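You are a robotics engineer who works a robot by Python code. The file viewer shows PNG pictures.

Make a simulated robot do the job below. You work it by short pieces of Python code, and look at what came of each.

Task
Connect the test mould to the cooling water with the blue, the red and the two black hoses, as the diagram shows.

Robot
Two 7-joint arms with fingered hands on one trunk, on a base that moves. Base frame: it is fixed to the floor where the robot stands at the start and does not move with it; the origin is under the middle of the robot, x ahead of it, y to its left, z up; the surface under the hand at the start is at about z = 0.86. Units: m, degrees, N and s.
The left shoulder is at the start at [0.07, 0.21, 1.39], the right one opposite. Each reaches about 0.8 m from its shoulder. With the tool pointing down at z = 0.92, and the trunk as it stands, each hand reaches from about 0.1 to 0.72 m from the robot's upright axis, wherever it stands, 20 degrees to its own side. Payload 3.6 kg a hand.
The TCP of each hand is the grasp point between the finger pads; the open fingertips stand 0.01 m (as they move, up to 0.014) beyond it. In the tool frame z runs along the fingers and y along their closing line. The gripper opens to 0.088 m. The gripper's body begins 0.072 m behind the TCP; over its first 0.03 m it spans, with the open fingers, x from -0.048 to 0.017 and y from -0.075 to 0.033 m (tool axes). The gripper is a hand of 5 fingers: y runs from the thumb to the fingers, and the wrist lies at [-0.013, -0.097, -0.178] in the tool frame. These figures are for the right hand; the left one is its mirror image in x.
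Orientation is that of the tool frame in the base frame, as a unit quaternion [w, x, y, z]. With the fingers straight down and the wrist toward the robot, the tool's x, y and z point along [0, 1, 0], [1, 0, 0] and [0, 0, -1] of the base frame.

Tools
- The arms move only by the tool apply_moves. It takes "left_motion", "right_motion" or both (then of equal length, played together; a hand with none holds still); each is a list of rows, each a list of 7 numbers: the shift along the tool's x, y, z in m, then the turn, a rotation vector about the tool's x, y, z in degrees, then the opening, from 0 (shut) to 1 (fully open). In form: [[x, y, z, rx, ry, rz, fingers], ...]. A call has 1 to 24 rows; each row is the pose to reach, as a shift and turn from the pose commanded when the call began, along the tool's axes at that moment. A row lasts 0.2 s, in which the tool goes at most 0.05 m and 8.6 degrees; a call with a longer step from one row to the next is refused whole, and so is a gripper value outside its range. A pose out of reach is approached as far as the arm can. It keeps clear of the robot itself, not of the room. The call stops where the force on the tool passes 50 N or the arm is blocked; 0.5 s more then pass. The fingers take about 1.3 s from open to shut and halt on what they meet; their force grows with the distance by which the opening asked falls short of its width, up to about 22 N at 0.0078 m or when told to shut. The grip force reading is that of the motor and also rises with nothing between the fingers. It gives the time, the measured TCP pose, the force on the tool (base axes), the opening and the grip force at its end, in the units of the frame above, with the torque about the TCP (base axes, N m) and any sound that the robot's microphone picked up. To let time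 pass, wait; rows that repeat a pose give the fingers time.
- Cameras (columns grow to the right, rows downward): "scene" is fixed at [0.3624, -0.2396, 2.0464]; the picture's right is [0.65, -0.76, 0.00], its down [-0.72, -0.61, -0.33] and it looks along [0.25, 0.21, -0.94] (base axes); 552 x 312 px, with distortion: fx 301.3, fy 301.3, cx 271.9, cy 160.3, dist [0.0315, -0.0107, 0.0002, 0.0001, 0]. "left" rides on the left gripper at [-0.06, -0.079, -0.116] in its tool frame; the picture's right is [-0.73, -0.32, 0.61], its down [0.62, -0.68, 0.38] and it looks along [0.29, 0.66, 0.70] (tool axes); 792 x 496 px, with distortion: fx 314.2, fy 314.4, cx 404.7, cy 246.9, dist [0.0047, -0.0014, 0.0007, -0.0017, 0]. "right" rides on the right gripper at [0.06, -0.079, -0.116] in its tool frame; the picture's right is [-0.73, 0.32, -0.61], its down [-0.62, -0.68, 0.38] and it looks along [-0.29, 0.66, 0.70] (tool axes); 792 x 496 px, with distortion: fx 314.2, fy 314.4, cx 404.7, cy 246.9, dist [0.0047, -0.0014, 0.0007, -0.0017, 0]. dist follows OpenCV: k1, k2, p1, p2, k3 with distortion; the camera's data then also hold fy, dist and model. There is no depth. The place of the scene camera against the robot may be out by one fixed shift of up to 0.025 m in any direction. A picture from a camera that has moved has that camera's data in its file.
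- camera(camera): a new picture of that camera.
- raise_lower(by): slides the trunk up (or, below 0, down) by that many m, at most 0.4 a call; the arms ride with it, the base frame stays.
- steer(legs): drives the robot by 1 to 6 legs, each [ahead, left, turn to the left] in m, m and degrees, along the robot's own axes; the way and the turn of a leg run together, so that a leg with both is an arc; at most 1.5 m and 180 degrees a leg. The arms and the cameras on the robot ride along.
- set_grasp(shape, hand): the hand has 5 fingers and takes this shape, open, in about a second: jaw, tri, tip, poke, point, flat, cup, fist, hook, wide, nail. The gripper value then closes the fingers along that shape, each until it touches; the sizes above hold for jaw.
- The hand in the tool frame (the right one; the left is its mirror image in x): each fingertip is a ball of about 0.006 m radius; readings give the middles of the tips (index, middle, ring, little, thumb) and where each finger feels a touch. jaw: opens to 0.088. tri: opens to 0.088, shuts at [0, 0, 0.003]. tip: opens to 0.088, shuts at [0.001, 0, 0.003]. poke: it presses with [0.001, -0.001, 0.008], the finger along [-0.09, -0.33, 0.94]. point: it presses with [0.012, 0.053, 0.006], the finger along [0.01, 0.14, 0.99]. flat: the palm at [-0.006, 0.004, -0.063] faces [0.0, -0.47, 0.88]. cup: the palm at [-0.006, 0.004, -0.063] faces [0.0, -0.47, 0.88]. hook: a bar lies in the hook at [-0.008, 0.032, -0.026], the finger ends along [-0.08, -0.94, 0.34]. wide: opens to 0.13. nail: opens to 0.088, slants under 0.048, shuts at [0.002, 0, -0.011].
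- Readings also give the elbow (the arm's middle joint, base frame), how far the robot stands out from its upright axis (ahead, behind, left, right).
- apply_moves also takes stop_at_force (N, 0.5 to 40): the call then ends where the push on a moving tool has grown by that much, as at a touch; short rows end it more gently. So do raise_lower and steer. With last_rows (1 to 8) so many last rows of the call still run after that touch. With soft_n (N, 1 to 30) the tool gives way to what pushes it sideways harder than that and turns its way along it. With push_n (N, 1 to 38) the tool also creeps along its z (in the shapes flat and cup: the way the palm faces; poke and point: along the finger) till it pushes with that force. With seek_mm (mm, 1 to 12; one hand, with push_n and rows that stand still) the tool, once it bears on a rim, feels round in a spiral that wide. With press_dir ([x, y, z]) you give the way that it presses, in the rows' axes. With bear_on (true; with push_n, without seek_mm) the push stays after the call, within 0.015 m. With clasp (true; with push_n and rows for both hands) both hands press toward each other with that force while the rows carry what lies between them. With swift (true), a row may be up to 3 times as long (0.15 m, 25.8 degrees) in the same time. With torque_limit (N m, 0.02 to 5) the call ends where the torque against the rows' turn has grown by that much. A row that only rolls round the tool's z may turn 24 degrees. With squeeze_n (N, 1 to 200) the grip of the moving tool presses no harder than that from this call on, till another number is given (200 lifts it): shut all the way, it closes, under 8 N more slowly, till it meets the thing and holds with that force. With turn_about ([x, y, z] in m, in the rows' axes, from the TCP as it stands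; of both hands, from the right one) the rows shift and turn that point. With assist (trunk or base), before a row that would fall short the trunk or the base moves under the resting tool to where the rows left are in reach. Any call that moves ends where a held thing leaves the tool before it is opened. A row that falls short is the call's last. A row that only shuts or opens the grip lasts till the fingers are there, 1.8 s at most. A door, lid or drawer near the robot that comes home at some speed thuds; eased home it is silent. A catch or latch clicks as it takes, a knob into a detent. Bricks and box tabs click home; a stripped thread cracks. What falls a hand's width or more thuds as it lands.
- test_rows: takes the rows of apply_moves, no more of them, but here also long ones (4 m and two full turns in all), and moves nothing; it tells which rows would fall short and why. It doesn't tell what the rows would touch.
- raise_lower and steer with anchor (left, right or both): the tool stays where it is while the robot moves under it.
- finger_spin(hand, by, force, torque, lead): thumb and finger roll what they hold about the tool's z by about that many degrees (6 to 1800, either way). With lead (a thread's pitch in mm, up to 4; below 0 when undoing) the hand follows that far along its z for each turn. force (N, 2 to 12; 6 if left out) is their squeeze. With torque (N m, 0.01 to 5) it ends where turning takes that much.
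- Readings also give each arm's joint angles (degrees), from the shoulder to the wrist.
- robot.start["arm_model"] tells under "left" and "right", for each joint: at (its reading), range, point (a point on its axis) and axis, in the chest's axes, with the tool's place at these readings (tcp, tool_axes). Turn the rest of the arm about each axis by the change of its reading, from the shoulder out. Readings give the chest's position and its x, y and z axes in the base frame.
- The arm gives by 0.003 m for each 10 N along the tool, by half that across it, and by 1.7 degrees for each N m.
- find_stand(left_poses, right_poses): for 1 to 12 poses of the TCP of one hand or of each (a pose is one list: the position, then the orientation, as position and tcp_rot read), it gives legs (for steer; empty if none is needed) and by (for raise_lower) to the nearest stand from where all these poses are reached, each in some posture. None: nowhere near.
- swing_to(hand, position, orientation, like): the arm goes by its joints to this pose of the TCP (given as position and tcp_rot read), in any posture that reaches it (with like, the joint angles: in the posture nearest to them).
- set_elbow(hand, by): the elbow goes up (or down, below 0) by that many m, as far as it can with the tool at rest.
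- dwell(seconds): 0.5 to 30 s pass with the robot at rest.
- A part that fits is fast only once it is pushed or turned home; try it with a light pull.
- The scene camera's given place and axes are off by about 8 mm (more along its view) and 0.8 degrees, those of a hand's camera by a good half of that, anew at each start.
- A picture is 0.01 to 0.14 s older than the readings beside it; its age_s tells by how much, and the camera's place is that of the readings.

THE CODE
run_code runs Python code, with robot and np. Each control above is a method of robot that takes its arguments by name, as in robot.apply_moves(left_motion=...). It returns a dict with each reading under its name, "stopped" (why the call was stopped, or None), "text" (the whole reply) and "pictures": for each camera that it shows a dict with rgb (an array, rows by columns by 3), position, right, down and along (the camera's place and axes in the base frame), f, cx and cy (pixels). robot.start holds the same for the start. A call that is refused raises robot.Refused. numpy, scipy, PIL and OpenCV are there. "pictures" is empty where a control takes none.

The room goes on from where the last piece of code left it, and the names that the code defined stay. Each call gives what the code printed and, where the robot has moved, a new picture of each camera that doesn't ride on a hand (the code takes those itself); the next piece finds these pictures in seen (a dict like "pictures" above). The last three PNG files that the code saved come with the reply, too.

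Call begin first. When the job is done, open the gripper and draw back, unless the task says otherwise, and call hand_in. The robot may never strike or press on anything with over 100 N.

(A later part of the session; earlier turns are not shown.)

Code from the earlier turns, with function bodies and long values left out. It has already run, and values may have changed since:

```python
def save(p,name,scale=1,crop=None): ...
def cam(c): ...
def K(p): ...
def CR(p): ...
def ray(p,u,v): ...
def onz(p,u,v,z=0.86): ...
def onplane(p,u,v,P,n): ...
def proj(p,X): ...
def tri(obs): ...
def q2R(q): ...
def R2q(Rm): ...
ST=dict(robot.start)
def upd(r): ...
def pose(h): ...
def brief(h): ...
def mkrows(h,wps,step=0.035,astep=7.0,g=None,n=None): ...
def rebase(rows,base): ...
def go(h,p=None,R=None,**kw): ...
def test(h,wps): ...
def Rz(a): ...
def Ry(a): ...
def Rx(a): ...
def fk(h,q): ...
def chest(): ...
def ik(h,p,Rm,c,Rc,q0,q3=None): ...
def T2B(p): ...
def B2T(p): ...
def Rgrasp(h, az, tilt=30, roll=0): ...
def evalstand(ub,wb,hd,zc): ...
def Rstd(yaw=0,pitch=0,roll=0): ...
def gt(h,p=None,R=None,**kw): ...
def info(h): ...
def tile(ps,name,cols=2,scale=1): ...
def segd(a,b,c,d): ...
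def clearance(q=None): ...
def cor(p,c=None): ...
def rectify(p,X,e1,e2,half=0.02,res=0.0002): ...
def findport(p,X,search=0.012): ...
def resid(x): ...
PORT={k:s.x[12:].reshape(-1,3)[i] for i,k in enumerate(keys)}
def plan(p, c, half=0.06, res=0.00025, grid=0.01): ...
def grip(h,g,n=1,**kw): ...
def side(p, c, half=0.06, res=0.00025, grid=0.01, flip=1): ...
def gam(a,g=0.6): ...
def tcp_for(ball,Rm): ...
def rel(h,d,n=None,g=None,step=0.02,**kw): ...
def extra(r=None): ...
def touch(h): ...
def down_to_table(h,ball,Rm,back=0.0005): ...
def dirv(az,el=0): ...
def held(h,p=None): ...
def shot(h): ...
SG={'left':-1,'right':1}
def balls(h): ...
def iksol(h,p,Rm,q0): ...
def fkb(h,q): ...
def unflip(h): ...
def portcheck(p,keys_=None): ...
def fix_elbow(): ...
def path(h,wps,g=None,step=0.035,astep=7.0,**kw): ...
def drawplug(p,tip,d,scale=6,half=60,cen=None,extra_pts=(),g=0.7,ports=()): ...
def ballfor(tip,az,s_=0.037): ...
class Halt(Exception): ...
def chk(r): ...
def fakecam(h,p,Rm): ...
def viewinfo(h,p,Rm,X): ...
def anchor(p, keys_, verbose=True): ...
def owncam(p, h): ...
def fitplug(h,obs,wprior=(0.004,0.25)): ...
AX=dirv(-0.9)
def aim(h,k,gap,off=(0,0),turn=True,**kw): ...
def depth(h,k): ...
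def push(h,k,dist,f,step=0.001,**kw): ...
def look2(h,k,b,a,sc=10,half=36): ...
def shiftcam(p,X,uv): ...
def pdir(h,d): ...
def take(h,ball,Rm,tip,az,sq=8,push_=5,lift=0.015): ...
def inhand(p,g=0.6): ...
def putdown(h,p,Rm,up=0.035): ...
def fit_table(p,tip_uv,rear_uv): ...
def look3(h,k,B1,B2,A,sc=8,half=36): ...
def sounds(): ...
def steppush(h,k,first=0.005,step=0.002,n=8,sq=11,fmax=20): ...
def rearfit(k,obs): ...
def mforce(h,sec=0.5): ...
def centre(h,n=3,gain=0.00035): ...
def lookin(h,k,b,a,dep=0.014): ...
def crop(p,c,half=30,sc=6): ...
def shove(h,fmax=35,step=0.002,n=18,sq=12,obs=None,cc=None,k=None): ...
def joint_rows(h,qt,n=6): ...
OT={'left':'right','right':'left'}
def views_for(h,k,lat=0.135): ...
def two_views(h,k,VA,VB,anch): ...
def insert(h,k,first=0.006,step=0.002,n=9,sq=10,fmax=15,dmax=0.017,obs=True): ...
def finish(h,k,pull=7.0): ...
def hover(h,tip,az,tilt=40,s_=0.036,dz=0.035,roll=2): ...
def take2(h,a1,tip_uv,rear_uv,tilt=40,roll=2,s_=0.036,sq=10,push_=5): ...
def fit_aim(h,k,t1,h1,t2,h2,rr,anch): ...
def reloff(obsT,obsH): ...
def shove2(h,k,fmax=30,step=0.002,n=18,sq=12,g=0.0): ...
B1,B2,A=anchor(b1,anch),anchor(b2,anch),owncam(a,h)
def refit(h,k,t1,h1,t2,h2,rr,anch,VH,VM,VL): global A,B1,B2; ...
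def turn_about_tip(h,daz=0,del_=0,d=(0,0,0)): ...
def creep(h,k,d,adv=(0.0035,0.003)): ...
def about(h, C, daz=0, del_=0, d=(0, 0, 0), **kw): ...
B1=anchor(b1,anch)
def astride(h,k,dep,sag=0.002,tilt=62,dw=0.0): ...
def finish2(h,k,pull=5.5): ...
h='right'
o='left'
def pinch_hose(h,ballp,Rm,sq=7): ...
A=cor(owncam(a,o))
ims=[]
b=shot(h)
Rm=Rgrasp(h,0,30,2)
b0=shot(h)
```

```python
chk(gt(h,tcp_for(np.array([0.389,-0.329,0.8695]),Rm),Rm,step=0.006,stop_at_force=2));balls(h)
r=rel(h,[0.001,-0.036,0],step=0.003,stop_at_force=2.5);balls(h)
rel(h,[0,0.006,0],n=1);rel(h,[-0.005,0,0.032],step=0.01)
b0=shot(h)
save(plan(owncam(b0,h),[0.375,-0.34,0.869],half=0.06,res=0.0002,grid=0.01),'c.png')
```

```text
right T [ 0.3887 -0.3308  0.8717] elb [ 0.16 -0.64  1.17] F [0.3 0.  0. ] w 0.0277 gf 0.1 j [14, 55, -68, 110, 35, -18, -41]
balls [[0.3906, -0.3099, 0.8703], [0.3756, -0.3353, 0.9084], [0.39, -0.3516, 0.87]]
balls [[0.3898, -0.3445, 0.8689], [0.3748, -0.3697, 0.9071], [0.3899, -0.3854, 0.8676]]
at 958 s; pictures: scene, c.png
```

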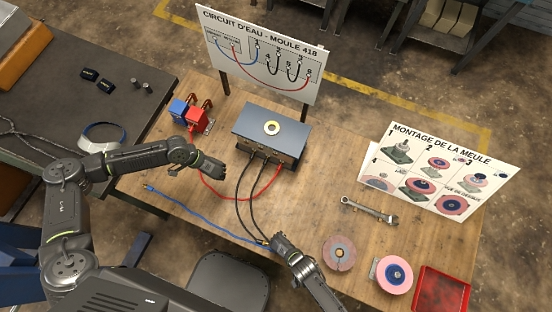

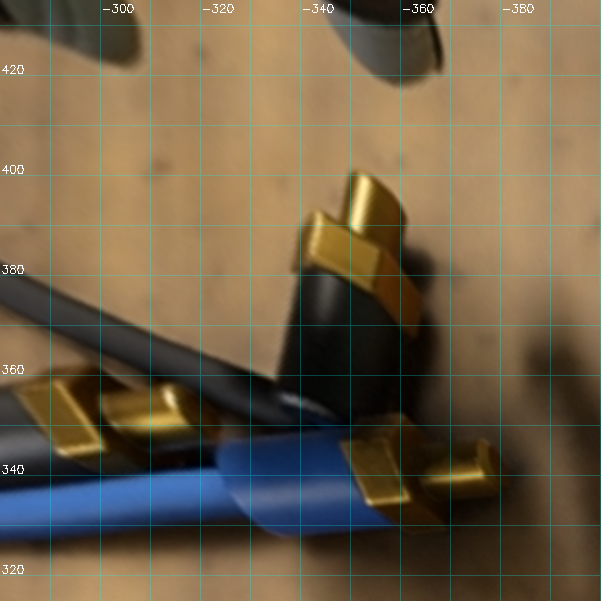

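```python
tip=np.array([0.396,-0.355,0.869]);az=-11
ball,Rm=hover(h,tip,az,s_=0.032)
a1=shot(h)
save(drawplug(owncam(a1,h),tip,dirv(az),scale=8,half=55,g=0.55),'a.png')
```

```text
right T [ 0.3636 -0.3478  0.9053] elb [ 0.06 -0.63  1.15] F [ 0.7 -0.  -0.1] w 0.0289 gf 0.1 j [-18, 50, -38, 121, -1, -22, -24]
at 959 s; pictures: scene, a.png
```

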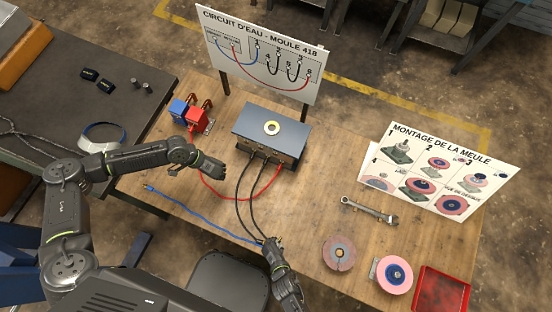

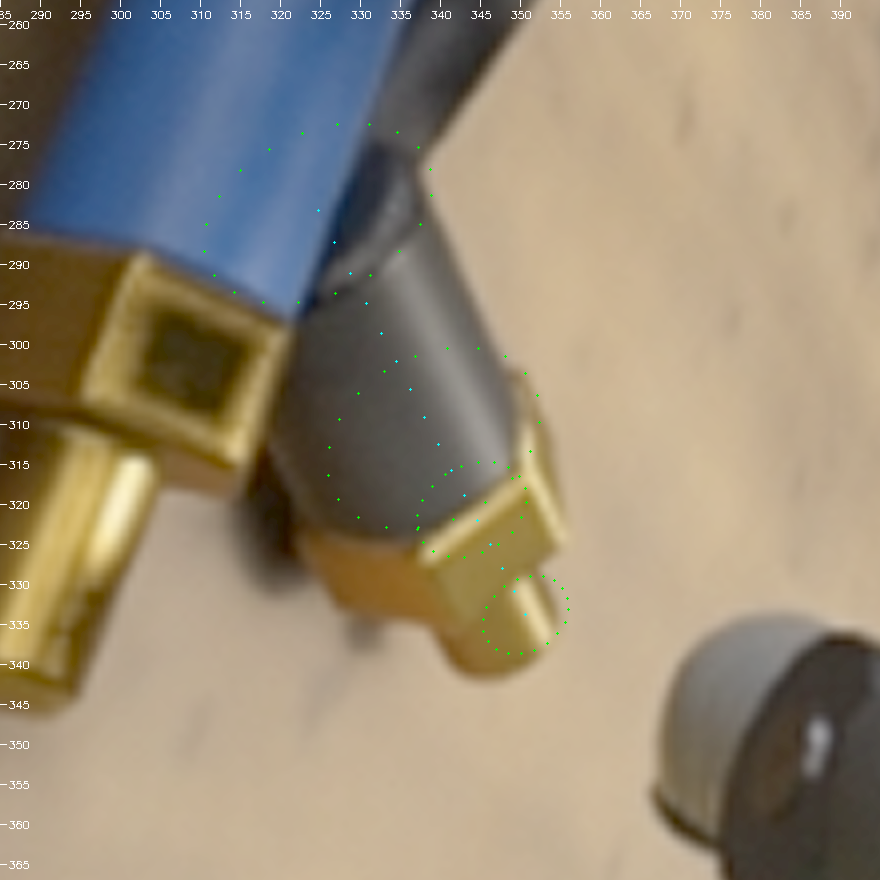

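```python
a0=take2(h,a1,(347,335.5),(322.3,283.5),s_=0.032)
a=shot(h)
tile([drawplug(owncam(a0,h),*held(h,a0),scale=6,half=50),drawplug(owncam(a,h),*held(h,a),scale=6,half=50)],'a.png',2)
```

```text
len 0.0454
[ 0.393  -0.3577  0.869 ] -13.1
STOPPED stopped in row 7 (right hand): the force on the tool changed by as much as was asked; the commanded pose now lies on the row's line, as far along as the tool got
    right_touch: [[0.0006, 0.0102, 0.007], -, -, -, [-0.0009, -0.0085, 0.0024]]
    tips [[1.0, 11.7, 5.2], [-7.1, -2.8, -44.8], [-0.6, -10.5, 2.8]] w 0.0041 gf 7.3
balls [[0.3662, -0.3398, 0.8654], [0.3373, -0.3496, 0.9083], [0.3609, -0.3614, 0.8674]]
    right_touch: [[0.0002, 0.0062, 0.0052], -, -, -, [-0.0005, -0.0081, 0.0026]]
    tips [[0.7, 10.8, 5.3], [-6.8, -2.2, -48.8], [0.4, -12.6, 3.2]] w 0.0038 gf 5.7
at 970 s; pictures: scene, a.png
```

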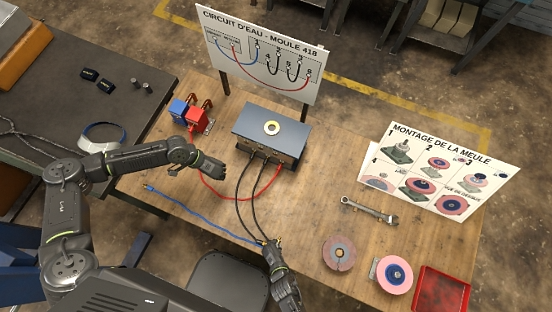

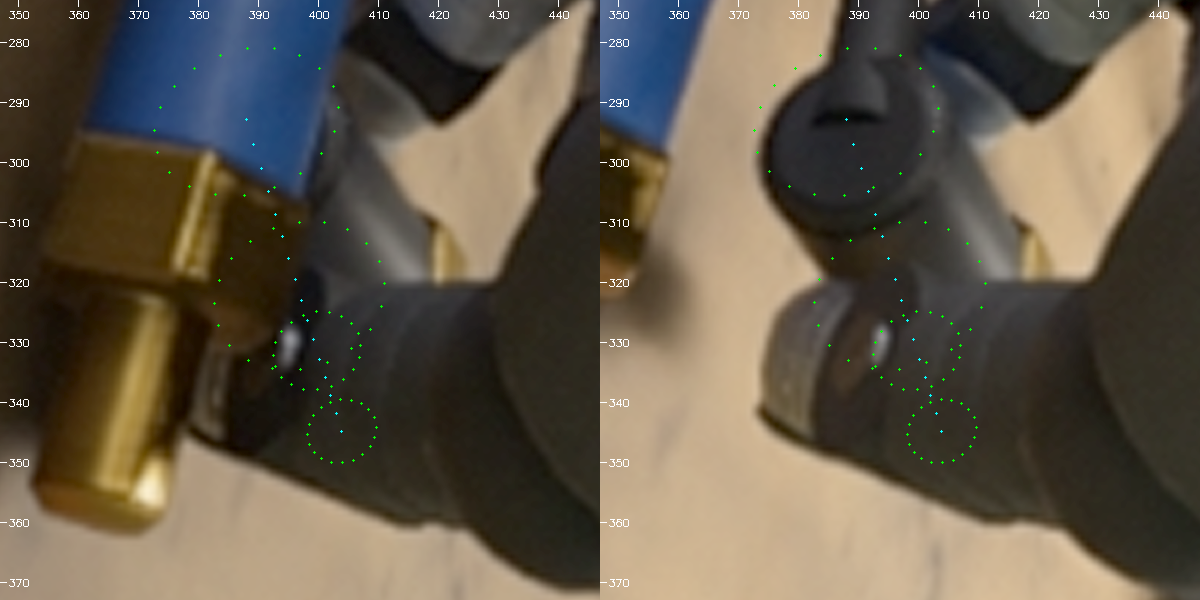

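```python
k='3'
for pp,az_ in [([0.39,-0.35,0.91],-10),([0.45,-0.325,0.94],-6),([0.51,-0.28,0.965],-3),([0.565,-0.235,0.98],-1)]:
    chk(gt(h,pp,Rgrasp(h,az_,40,SG[h]*2),step=0.02,astep=5));touch(h)
P=B2T(PORT[k])
VL=([0.595,P[1]+0.14,P[2]+0.02],Rgrasp(o,14,15));VH=([0.63,P[1]+0.105,P[2]+0.15],Rgrasp(o,5,5));VM=([0.605,P[1]+0.135,1.09],Rgrasp(o,10,10))
chk(gt(o,[0.56,-0.06,1.01],Rgrasp(o,10,15),step=0.03));chk(gt(o,*VL));print(clearance())
a=shot(o);b=shot(h);tile([a,b],'b.png',1)
```

```text
right T [ 0.3908 -0.3507  0.9102] elb [ 0.08 -0.64  1.15] F [-0.3 -0.5  0.2] w 0.0038 gf 5.8 j [-11, 52, -42, 119, 4, -22, -24]
    right_touch: [[0.0014, 0.0066, 0.0042], -, -, -, [0.0002, -0.0082, 0.0036]]
    tips [[0.7, 10.8, 5.3], [-7.0, -2.0, -48.1], [1.0, -12.0, 2.7]] w 0.0038 gf 5.8
right T [ 0.4504 -0.3235  0.9399] elb [ 0.16 -0.63  1.16] F [ 0.2  1.2 -0.6] w 0.0038 gf 6.4 j [10, 51, -53, 117, 19, -27, -30]
    right_touch: [[0.0006, 0.007, 0.0038], -, -, -, [0.0003, -0.0078, 0.0033]]
    tips [[0.7, 10.8, 5.3], [-7.0, -2.0, -48.1], [1.0, -12.0, 2.7]] w 0.0038 gf 6.4
right T [ 0.5097 -0.2794  0.9653] elb [ 0.22 -0.6   1.15] F [ 1.  -0.7  0.1] w 0.0038 gf 6.2 j [26, 45, -61, 110, 32, -31, -38]
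    right_touch: [[0.0012, 0.0069, 0.0044], -, -, -, [-0.0005, -0.008, 0.0024]]
    tips [[0.7, 10.8, 5.3], [-7.0, -2.0, -48.1], [1.0, -12.0, 2.7]] w 0.0038 gf 6.2
right T [ 0.5665 -0.2371  0.9821] elb [ 0.27 -0.56  1.15] F [0.  0.  0.4] w 0.0038 gf 5.8 j [37, 35, -64, 99, 39, -34, -42]
    right_touch: [[0.0014, 0.0068, 0.0042], -, -, -, [-0.0004, -0.0078, 0.0013]]
    tips [[0.7, 10.8, 5.3], [-7.0, -2.0, -48.1], [1.0, -12.0, 2.7]] w 0.0038 gf 5.8
left T [ 0.5601 -0.0589  1.0117] elb [0.29 0.22 1.24] F [ 0.2  0.5 -0.4] w 0.0275 gf 0.1 j [56, 47, -75, 96, 80, -44, -45]
left T [ 0.5945 -0.0807  0.9959] elb [0.31 0.19 1.23] F [0.1 0.8 0.4] w 0.0275 gf 0.1 j [56, 40, -75, 87, 76, -43, -42]
0.17803512020141202
at 977 s; pictures: scene, b.png
```

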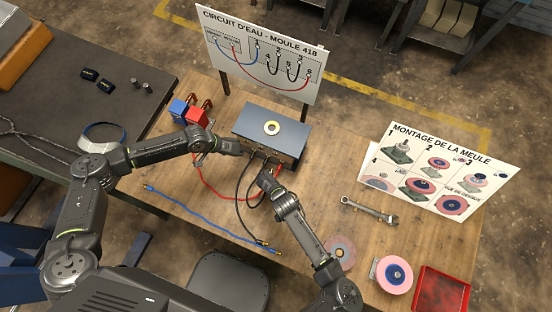

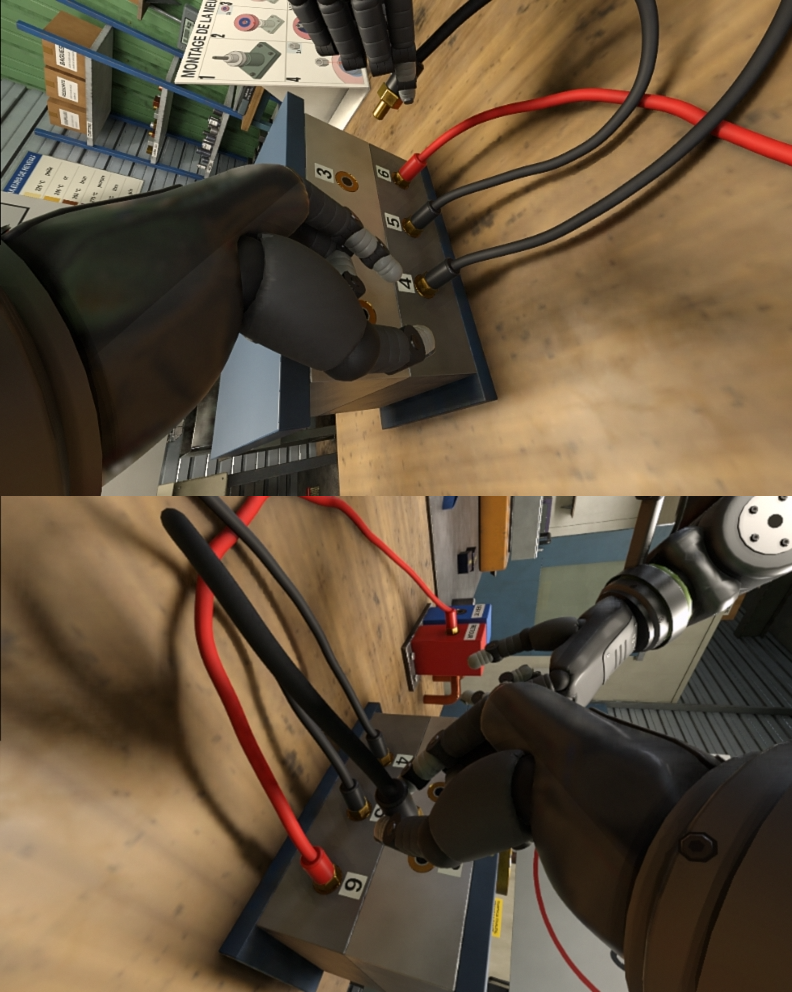

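```python
anch=['1','2','3']
chk(aim(h,k,0.014,step=0.012,astep=5));depth(h,k)
def three(h,k,anch,VH,VM,VL):
    global B1,B2,A
    o=OT[h]
    chk(gt(o,*VM));chk(gt(o,*VH));b2=shot(o)
    chk(gt(o,*VM));chk(gt(o,*VL));b1=shot(o);a=shot(h);touch(h);depth(h,k)
    B1,B2,A=anchor(b1,anch),anchor(b2,anch),owncam(a,h);look3(h,k,B1,B2,A,sc=10,half=26)
three(h,k,anch,VH,VM,VL);print(clearance())
```

```text
depth mm -15.0 lateral [-0.3 -2.9] F [-0.1 -1.  -0.4]
left T [ 0.6049 -0.0861  1.0911] elb [0.34 0.19 1.27] F [ 0.1 -0.2 -0.1] w 0.0275 gf 0.0 j [67, 39, -72, 86, 89, -57, -44]
left T [ 0.631  -0.1177  1.1261] elb [0.37 0.14 1.29] F [-0.2 -0.  -0.1] w 0.0275 gf 0.0 j [73, 29, -69, 71, 97, -68, -52]
left T [ 0.6039 -0.0845  1.0912] elb [0.34 0.19 1.27] F [-0.9  0.3 -0.3] w 0.0275 gf 0.0 j [67, 40, -72, 87, 89, -57, -44]
left T [ 0.5929 -0.0812  0.9958] elb [0.31 0.19 1.23] F [-0.3  0.6  0.4] w 0.0275 gf 0.2 j [57, 40, -75, 87, 76, -43, -41]
    right_touch: [[0.0007, 0.0069, 0.0035], -, -, -, [0.0, -0.0084, 0.0039]]
    tips [[0.7, 10.8, 5.3], [-7.0, -2.0, -48.1], [1.0, -12.0, 2.7]] w 0.0038 gf 6.1
depth mm -14.5 lateral [ 0.3 -2.3] F [0.3 0.3 0.1]
anchored 1 [-1.3 -0.6 -0.9]
anchored 3 [-0.7 -0.8  0. ]
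0.17713197995969795
at 984 s; pictures: scene, s.png
```

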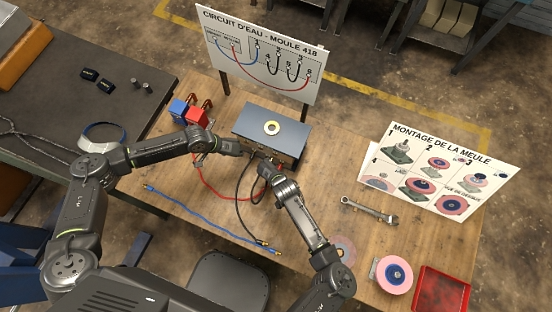

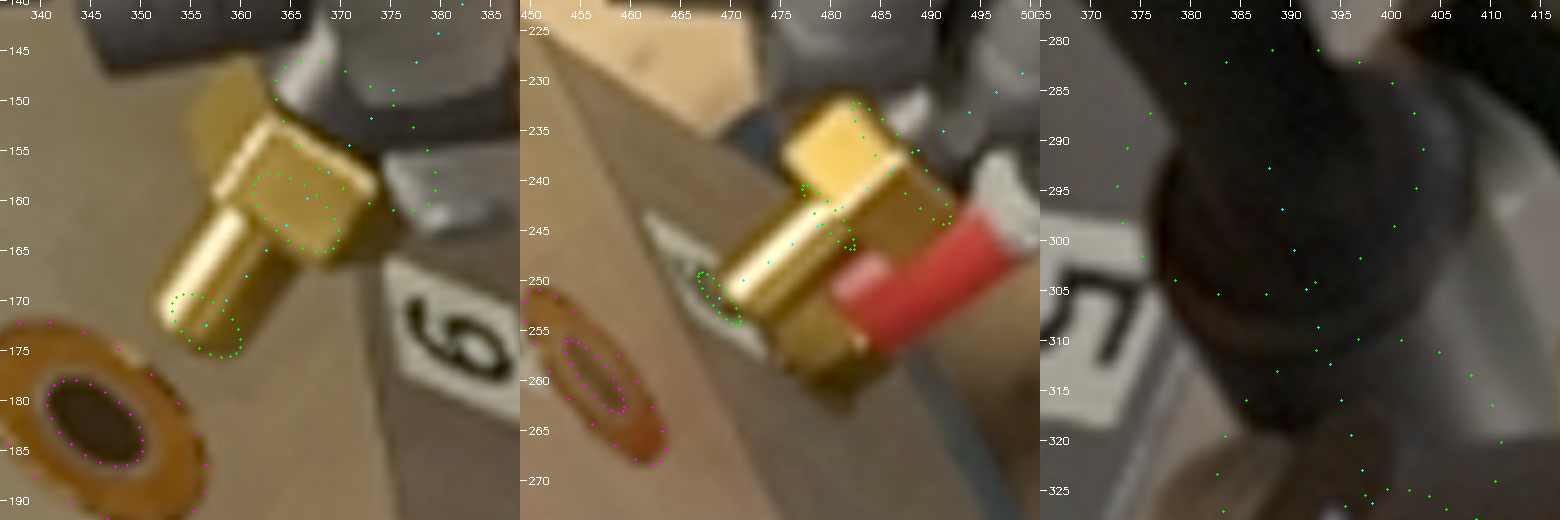

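```python
refit(h,k,(355.6,172.3),(362.3,162.5),(471,252.3),(480.5,243.8),(390.5,297),anch,VH,VM,VL)
```

```text
res [-0.4  1.3  1.7 -2.2 -1.   0.6 -0.2 -0.5  0.1 -0.5 -0.1 -0.3 -0.8 -0.  -0.4] sd [0.3 0.9 0.9 1.2 1.7]
tip [ 0.6384 -0.2169  0.9781] az 7.2 el 0.1 grip point in tool [ 3.3 -2.3 -3.3]
depth mm -3.7 lateral [ 0.5 -1.5] F [-0.2 -0.   0. ]
    right_touch: [[0.0013, 0.007, 0.0038], -, -, -, [0.0014, -0.0079, 0.0039]]
    tips [[0.7, 10.8, 5.3], [-6.9, -2.1, -48.7], [1.1, -12.6, 3.5]] w 0.0029 gf 5.9
left T [ 0.6057 -0.0873  1.0919] elb [0.33 0.19 1.27] F [ 0.2  0.5 -0.2] w 0.0275 gf 0.0 j [67, 39, -71, 87, 88, -57, -44]
left T [ 0.6286 -0.1166  1.1268] elb [0.37 0.14 1.29] F [ 0.4  0.1 -0.5] w 0.0275 gf 0.1 j [72, 29, -69, 72, 96, -68, -52]
left T [ 0.606  -0.0848  1.0895] elb [0.34 0.19 1.27] F [ 0.1 -0.4  0.7] w 0.0275 gf 0.1 j [67, 39, -72, 86, 90, -57, -45]
left T [ 0.5948 -0.0805  0.9974] elb [0.32 0.19 1.23] F [-0.6 -0.7 -0.6] w 0.0275 gf 0.1 j [57, 40, -75, 86, 77, -43, -42]
depth mm -3.7 lateral [ 0.4 -1.4] F [-0.2  0.1  0.2]
anchored 1 [-1.  -1.2  0.7]
anchored 2 [-1.8 -0.7 -0.5]
at 992 s; pictures: scene, s.png
```

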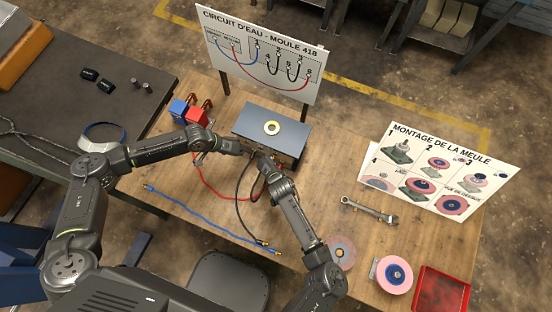

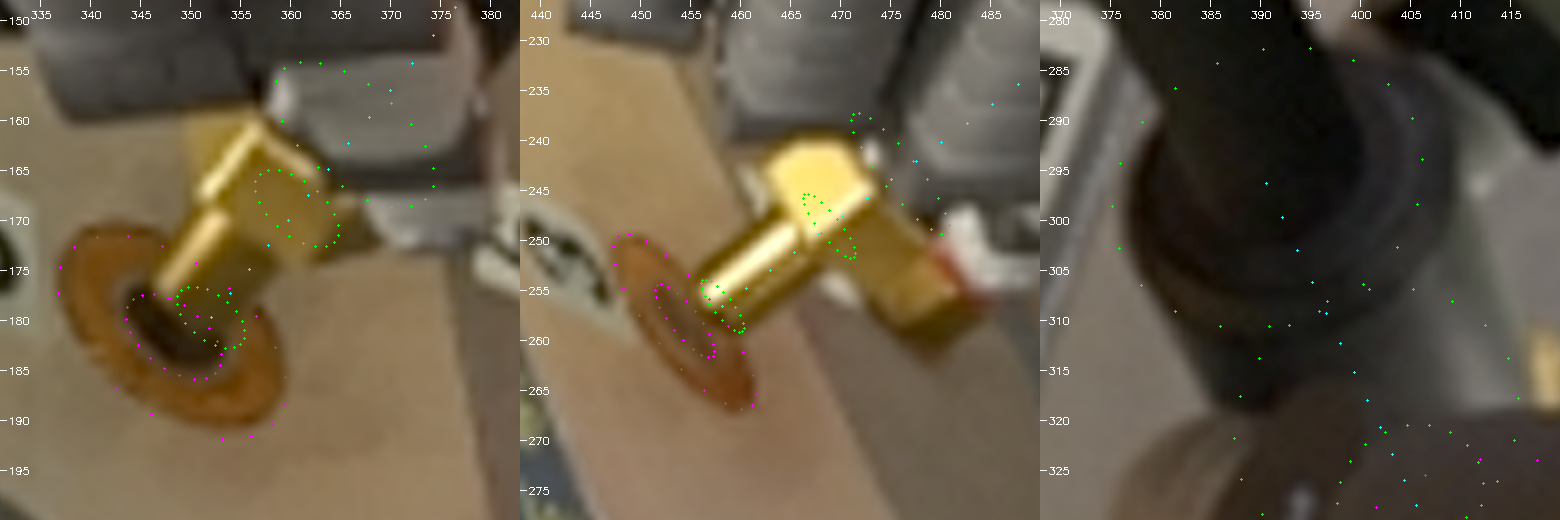

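```python
H=[(B1,(348.3,180.7)),(B2,(454.6,258.2))]
d1=reloff([(B1,(350.3,178.7)),(B2,(457.8,257))],H)
d2=reloff([(B1,(357,170.5)),(B2,(467.5,249.8))],H)
```

```text
tip-hole mm [-3.9  1.5  0.5] res [0.5 0.5] [0.4 0.4] hole-PORT [-0.5  0.2  0.5]
tip-hole mm [-16.4   3.    1.5] res [0.2 0.2] [0.4 0.4] hole-PORT [-0.5  0.2  0.5]
at 992 s; pictures: none, as the robot has not moved
```

```python
turn_about_tip(h,daz=3.5,d=(0,-0.001,0.0002))
r=creep(h,k,[0,0,0],adv=(0.0035,0.003,0.002))
```

```text
depth mm -3.8 lateral [-0.1  2.8] F [0.5 0.3 1.4]
depth mm -0.2 lateral [-0.4  1.2] F [0.1 0.3 0.1]
depth mm 2.1 lateral [-0.5  0.2] F [-0.6 -0.2 -0.5]
depth mm 3.3 lateral [-0.6  0.9] F [-3.4 -1.5 -1.2]
    right_touch: [[0.0009, 0.0078, 0.0046], -, -, -, [0.0001, -0.0081, 0.003]]
    tips [[0.7, 10.8, 5.3], [-6.9, -2.1, -48.7], [0.2, -11.6, 2.6]] w 0.0031 gf 5.6
at 995 s; pictures: scene, a.png
```

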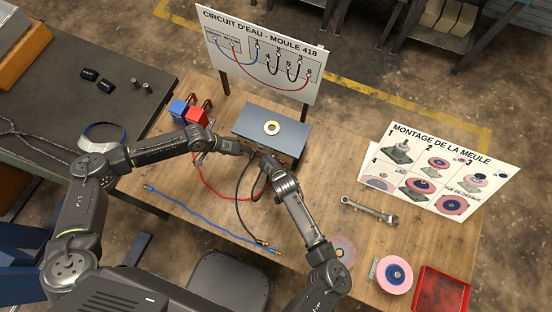

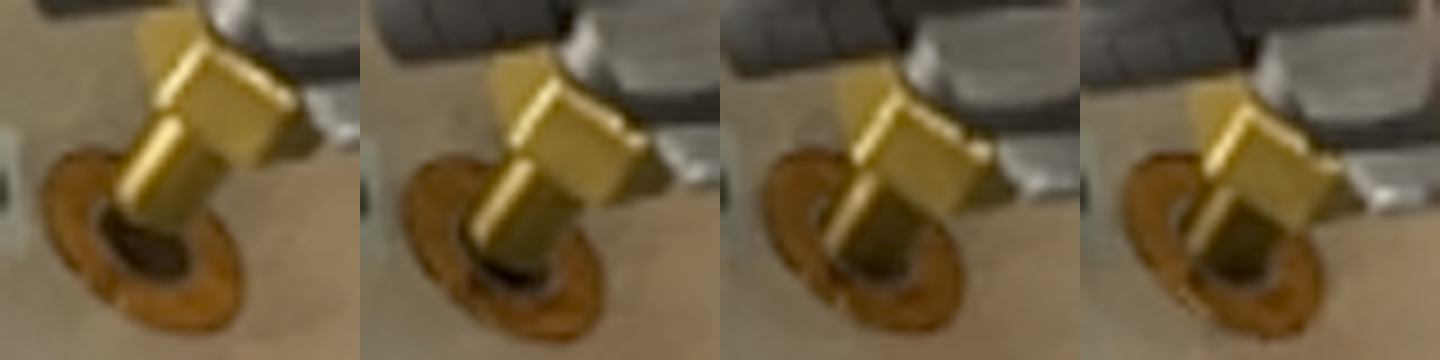

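```python
import re
def tz(h):
    for l in ST['text'].split('\n'):
        if l.startswith(h+'_touch'):
            v=[float(m.split(',')[2]) for m in re.findall(r'\[(-?[\d.]+, -?[\d.]+, -?[\d.]+)\]',l)]
            if v: return np.mean(v)*1000
    return np.nan
def insert2(h,k,step=0.002,n=10,sq=14,fmax=15,dmax=0.018):
    o=OT[h];ims=[];cc=B2T(PORT[k])-AX*0.012;lat=np.zeros(3);z0=tz(h)
    for i in range(n):
        r=rel(h,AX*step+lat,n=1,squeeze_n=sq);snd=sounds();z=tz(h);depth(h,k);print('     w',ST[h+'_grip_width'],'gf',ST[h+'_grip_force'],'touch z',round(z,1),snd)
        F=B2T(ST[h+'_force']);l=F-AX*(F@AX);lat=np.clip(l*0.00025,-0.001,0.001) if np.linalg.norm(l)>1.2 else np.zeros(3)
        ims.append(crop(shot(o),cc,25,6))
        if r['stopped'] or snd or -F[0]>fmax or (held(h)[0]-B2T(PORT[k]))@AX>dmax or z<z0-3.5: break
    tile(ims,'a.png',4);return r
r=insert2(h,k,fmax=16.5);touch(h)
```

```text
depth mm 4.5 lateral [0.4 0.6] F [-3.6  0.5 -1.1]
     w 0.0032 gf 13.3 touch z 3.4 []
depth mm 6.3 lateral [-0.1  1.7] F [-5.3 -0.5 -0.3]
     w 0.0031 gf 14.2 touch z 3.4 []
depth mm 8.8 lateral [-0.   1.3] F [-5.9 -0.5 -1.2]
     w 0.0031 gf 14.6 touch z 3.8 []
depth mm 10.0 lateral [0.  0.8] F [-7.7  0.1 -0.9]
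     w 0.0031 gf 13.8 touch z 3.6 []
depth mm 10.8 lateral [0.9 0.4] F [-9.6  1.  -1.2]
     w 0.0031 gf 14.2 touch z 3.7 []
depth mm 11.4 lateral [1.2 0.4] F [-9.8  0.7 -1.1]
     w 0.0032 gf 14.4 touch z 3.6 []
depth mm 13.2 lateral [-0.2  0.1] F [-12.7   0.6  -1.5]
     w 0.0037 gf 14.1 touch z 3.0 []
depth mm 14.4 lateral [1.2 0.4] F [-14.6   0.2  -1.2]
     w 0.0037 gf 13.8 touch z 3.6 []
depth mm 18.2 lateral [ 0.9 -2.2] F [-13.    0.1  -0.2]
     w 0.0037 gf 14.6 touch z 3.8 ['heard: snap']
    right_touch: [[0.0023, 0.007, 0.0045], -, -, -, [0.0008, -0.0091, 0.003]]
    tips [[1.5, 9.0, 3.8], [-6.9, -2.1, -48.7], [1.2, -12.2, 3.2]] w 0.0037 gf 14.6
at 1001 s; pictures: scene, a.png
```

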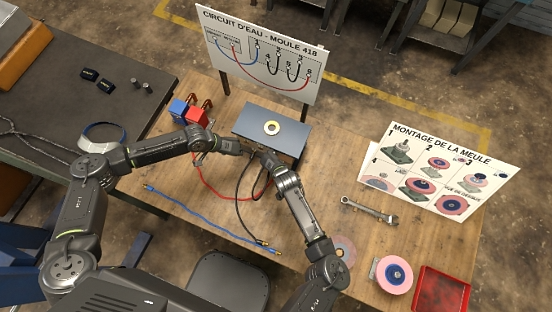

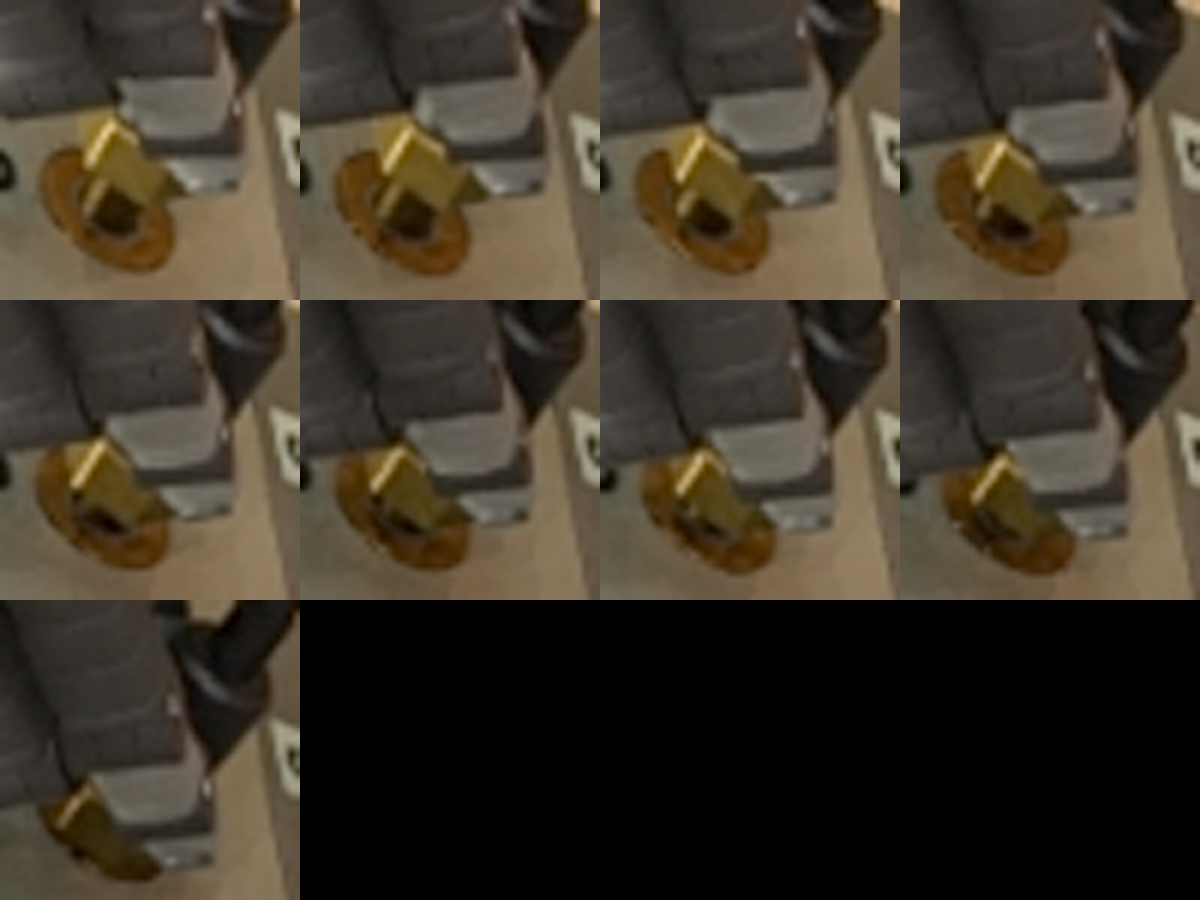

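```python
def finish3(h,k,pull=6.5):
    rel(h,-AX*0.006,n=2);depth(h,k)
    for i in range(7):
        r=rel(h,-AX*0.002,n=1);F=B2T(ST[h+'_force'])
        if F[0]>pull or r['stopped'] or sounds(): break
    print('pull:',end=' ');depth(h,k);print(sounds())
    im=crop(shot(OT[h]),B2T(PORT[k])-AX*0.015,25,8)
    for i in range(8):
        r=rel(h,AX*0.002,n=1);F=B2T(ST[h+'_force'])
        if F[0]<0.5 or r['stopped']: break
    depth(h,k);print(sounds())
    grip(h,0.32);rel(h,[-0.012,0,0.04])
    tile([im,crop(shot(OT[h]),B2T(PORT[k])-AX*0.015,25,8)],'a.png',2)
finish3(h,k)
chk(gt(h,[0.54,-0.30,1.04],Rgrasp(h,-5,30,0),step=0.025))
chk(gt(h,[0.42,-0.32,0.98],Rgrasp(h,-15,12,0),step=0.03))
b=shot(h);save(b,'b.png');save(plan(owncam(b,h),[0.42,-0.24,0.867],half=0.14,res=0.0004,grid=0.02),'c.png')
```

```text
depth mm 17.0 lateral [ 2.2 -2.7] F [-3.4  1.2 -2. ]
pull: depth mm 12.3 lateral [-0.6 -2.8] F [ 7.8 -0.5 -5.9]
[]
depth mm 14.8 lateral [-0.4 -2.5] F [-2.5 -0.1 -8.1]
[]
right T [ 0.5403 -0.2998  1.0401] elb [ 0.27 -0.62  1.2 ] F [-0.5 -0.8 -0.2] w 0.0268 gf 0.1 j [43, 48, -61, 112, 54, -47, -38]
right T [ 0.419  -0.3214  0.9809] elb [ 0.2  -0.65  1.2 ] F [ 1.  -0.7  0.4] w 0.0268 gf 0.1 j [28, 56, -61, 124, 50, -47, -18]
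at 1014 s; pictures: scene, a.png, b.png, c.png
```

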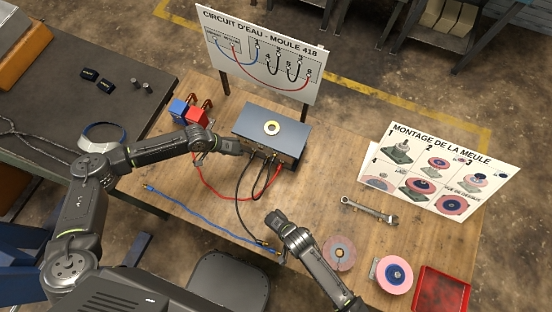

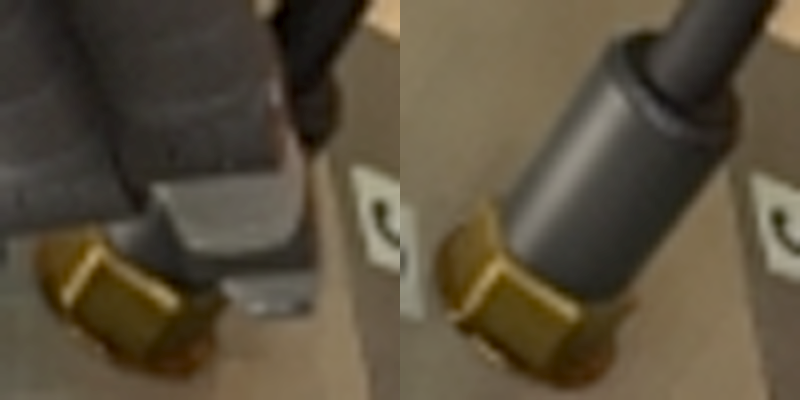

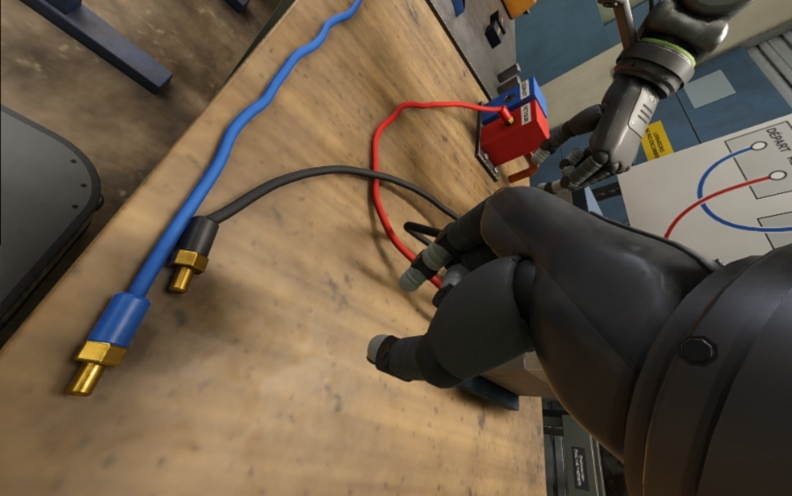

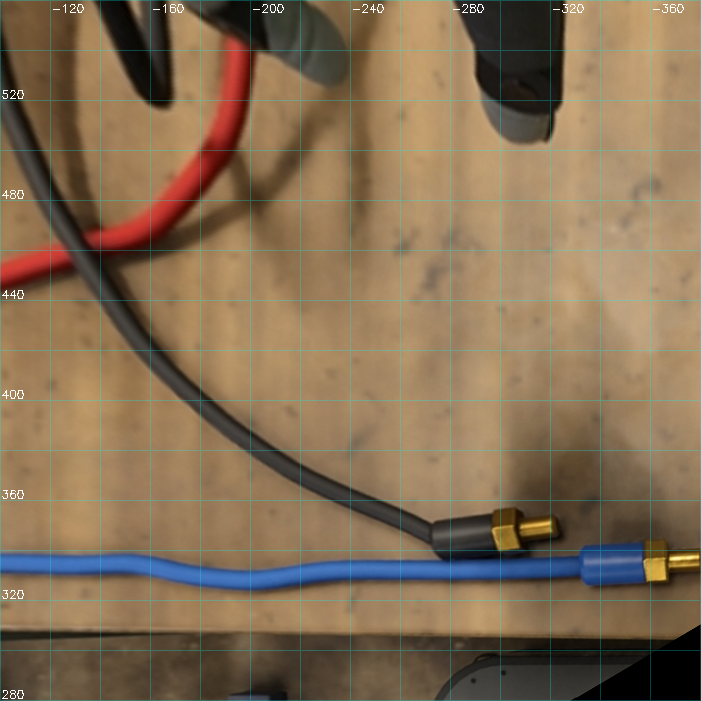

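```python
Rm=Rgrasp(h,-45,20,-4)
def tcp_for_finger(h,X,Rm,i): return B2T(T2B(X)-Rm@np.array(ST[h+'_fingertips'][i]))
C=np.array([0.3435,-0.274,0.0])
st=C+dirv(-98)*0.040+[0,0,0.90]
chk(gt(h,tcp_for_finger(h,st,Rm,4),Rm,step=0.025));balls(h)
b0=shot(h)
save(plan(owncam(b0,h),[0.35,-0.30,0.869],half=0.06,res=0.0002,grid=0.01),'c.png')
```

```text
right T [ 0.3537 -0.2965  0.9009] elb [ 0.13 -0.58  1.11] F [-0.6 -0.1 -0.9] w 0.0268 gf 0.1 j [2, 40, -59, 124, -9, -64, 19]
balls [[0.3695, -0.2829, 0.8959], [0.348, -0.2923, 0.941], [0.3394, -0.3119, 0.8988]]
at 1015 s; pictures: scene, c.png
```

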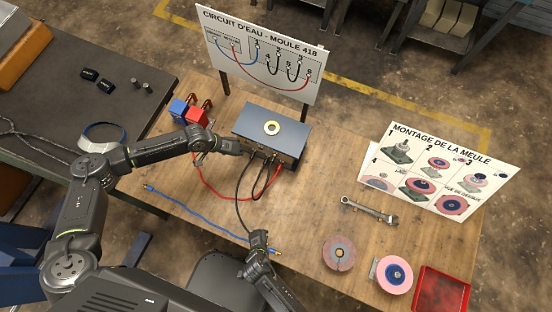

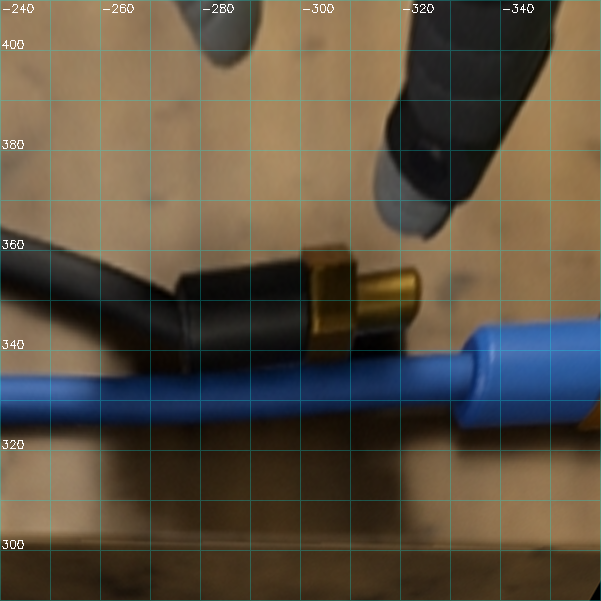

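```python
Rm=Rgrasp(h,-45,20,6)
C=np.array([0.346,-0.276,0.0]);off=-B2T(Rm@np.array([0,-0.0205,0.0025]))
def arcp(th,z,r_=0.0425): return C+dirv(th)*r_+[0,0,z]+off
chk(gt(h,arcp(-99.5,0.888),Rm,step=0.01))
r=gt(h,arcp(-99.5,0.8715),Rm,step=0.002,stop_at_force=1.5);balls(h)
z0=B2T(pose(h)[0])[2]-off[2]+0.0005;print(z0)
wps=[(T2B(arcp(th,max(0.870,z0-0.0025*i))),Rm) for i,th in enumerate(np.linspace(-92,-39,8))]
r=path(h,wps,step=0.003,stop_at_force=3);balls(h)
rel(h,[-0.003,-0.004,0],n=1);rel(h,[0,0,0.032],step=0.01)
b0=shot(h)
save(plan(owncam(b0,h),[0.36,-0.29,0.869],half=0.06,res=0.0002,grid=0.01),'c.png')
```

```text
right T [ 0.3513 -0.3045  0.8928] elb [ 0.09 -0.6   1.12] F [-1.   0.6  0.3] w 0.0267 gf 0.0 j [-5, 43, -56, 122, -20, -50, 28]
right T [ 0.3521 -0.303   0.8804] elb [ 0.09 -0.59  1.12] F [-0.1  0.2  2. ] w 0.0268 gf 0.1 j [-6, 42, -56, 120, -22, -48, 29]
balls [[0.3684, -0.2892, 0.879], [0.3415, -0.3034, 0.9198], [0.3383, -0.3177, 0.8761]]
0.876420804287294
balls [[0.3821, -0.2888, 0.8776], [0.3552, -0.303, 0.9184], [0.3521, -0.3176, 0.8732]]
at 1024 s; pictures: scene, c.png
```

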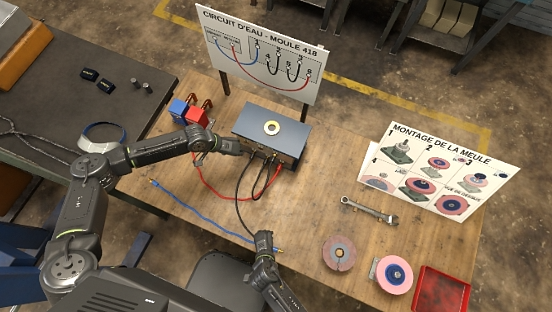

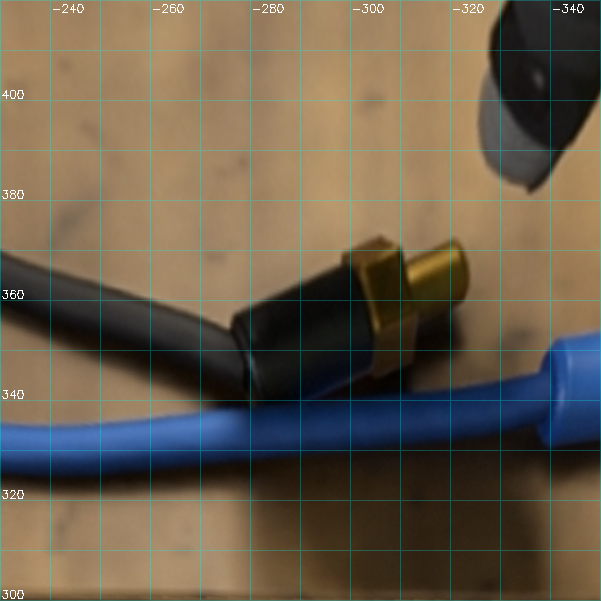

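```python
C=np.array([0.3475,-0.278,0.0])
chk(gt(h,arcp(-84,0.888),Rm,step=0.01))
r=gt(h,arcp(-84,0.8705),Rm,step=0.002,stop_at_force=1.5);balls(h)
wps=[(T2B(arcp(th,0.8705)),Rm) for i,th in enumerate(np.linspace(-77,-38,7))]
r=path(h,wps,step=0.004,stop_at_force=4);balls(h)
rel(h,[-0.003,-0.004,0],n=1);rel(h,[0,0,0.032],step=0.01)
b0=shot(h)
save(plan(owncam(b0,h),[0.365,-0.29,0.869],half=0.06,res=0.0002,grid=0.01),'c.png')
```

```text
right T [ 0.3647 -0.305   0.8909] elb [ 0.1  -0.6   1.12] F [-0.8 -0.1 -0.1] w 0.0252 gf 0.1 j [-4, 43, -55, 121, -17, -48, 27]
right T [ 0.3659 -0.3039  0.8761] elb [ 0.1  -0.59  1.11] F [-0.   0.6  1.5] w 0.0252 gf 0.0 j [-4, 41, -55, 118, -19, -47, 28]
balls [[0.3822, -0.2901, 0.8746], [0.3554, -0.3042, 0.9155], [0.3523, -0.3187, 0.8706]]
balls [[0.4115, -0.2771, 0.8734], [0.385, -0.2914, 0.9143], [0.3819, -0.306, 0.8695]]
at 1032 s; pictures: scene, c.png
```

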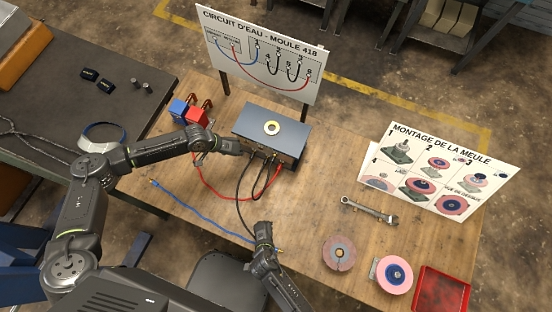

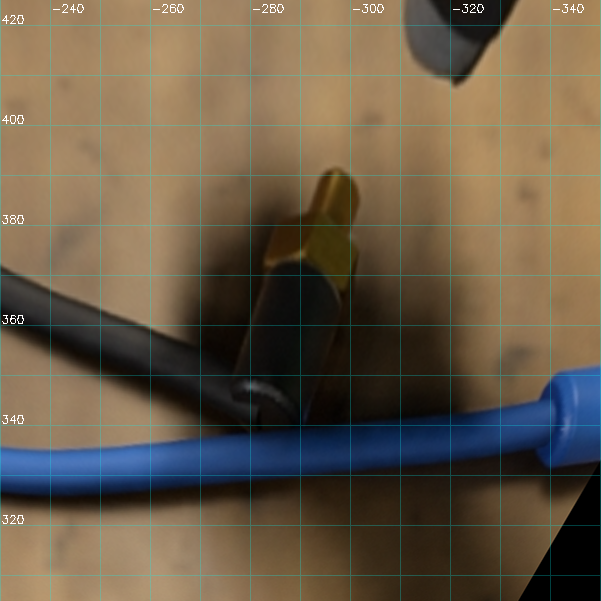

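```python
tip=np.array([0.387,-0.297,0.869]);az=-18
ball,Rm=hover(h,tip,az,s_=0.032)
a1=shot(h)
save(drawplug(owncam(a1,h),tip,dirv(az),scale=8,half=55,g=0.55),'a.png')
```

```text
right T [ 0.3554 -0.2853  0.9067] elb [ 0.11 -0.61  1.13] F [-0.3 -0.3  1.4] w 0.0252 gf 0.0 j [0, 46, -66, 122, -29, -42, 10]
at 1034 s; pictures: scene, a.png
```

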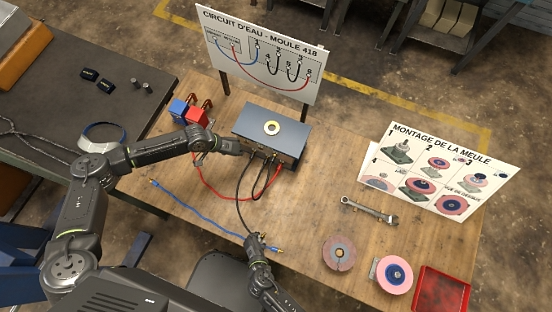

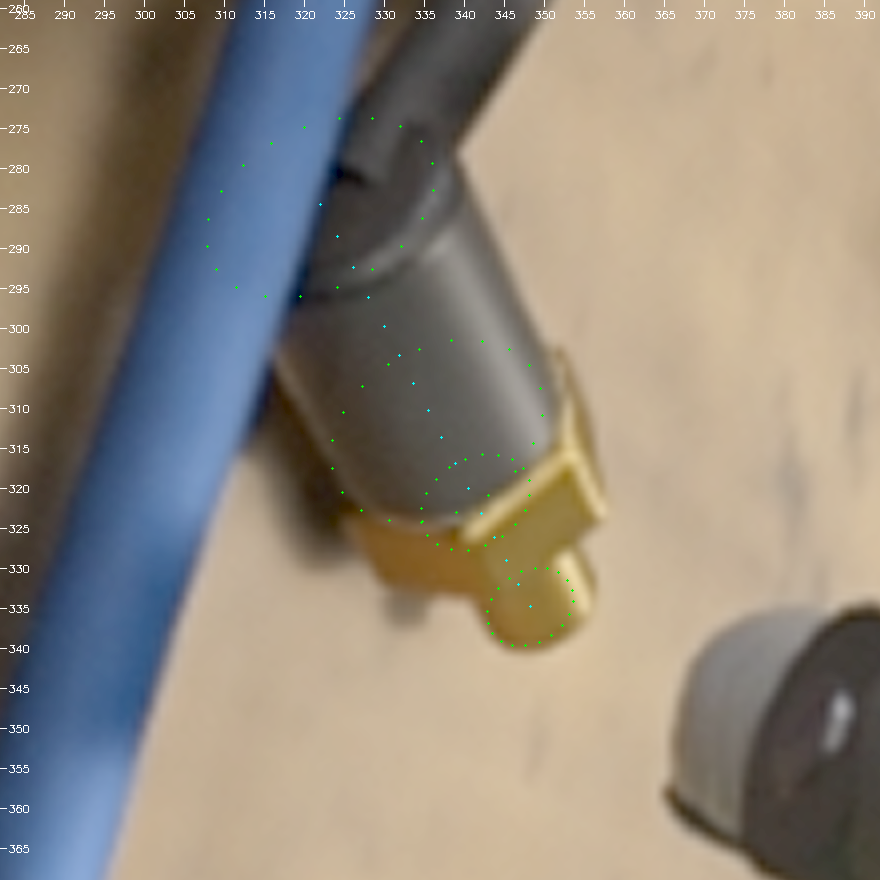

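```python
a0=take2(h,a1,(349,334.3),(324.5,284),s_=0.032)
a=shot(h)
tile([drawplug(owncam(a0,h),*held(h,a0),scale=6,half=50),drawplug(owncam(a,h),*held(h,a),scale=6,half=50)],'a.png',2)
```

```text
len 0.0461
[ 0.3882 -0.2967  0.869 ] -19.2
STOPPED stopped in row 7 (right hand): the force on the tool changed by as much as was asked; the commanded pose now lies on the row's line, as far along as the tool got
    right_touch: [[-0.0008, 0.0099, 0.0052], -, -, -, [-0.0013, -0.0092, 0.003]]
    tips [[0.2, 12.4, 4.2], [-6.6, -2.5, -45.2], [-2.2, -12.1, 3.3]] w 0.0093 gf 7.0
balls [[0.3618, -0.2746, 0.8657], [0.3313, -0.2817, 0.9072], [0.355, -0.2983, 0.8669]]
    right_touch: [[0.0002, 0.0074, 0.003], -, -, -, [-0.0011, -0.0084, 0.0021]]
    tips [[0.0, 11.6, 2.8], [-6.5, -1.7, -48.2], [-0.3, -11.4, 3.3]] w 0.0102 gf 5.8
at 1044 s; pictures: scene, a.png
```

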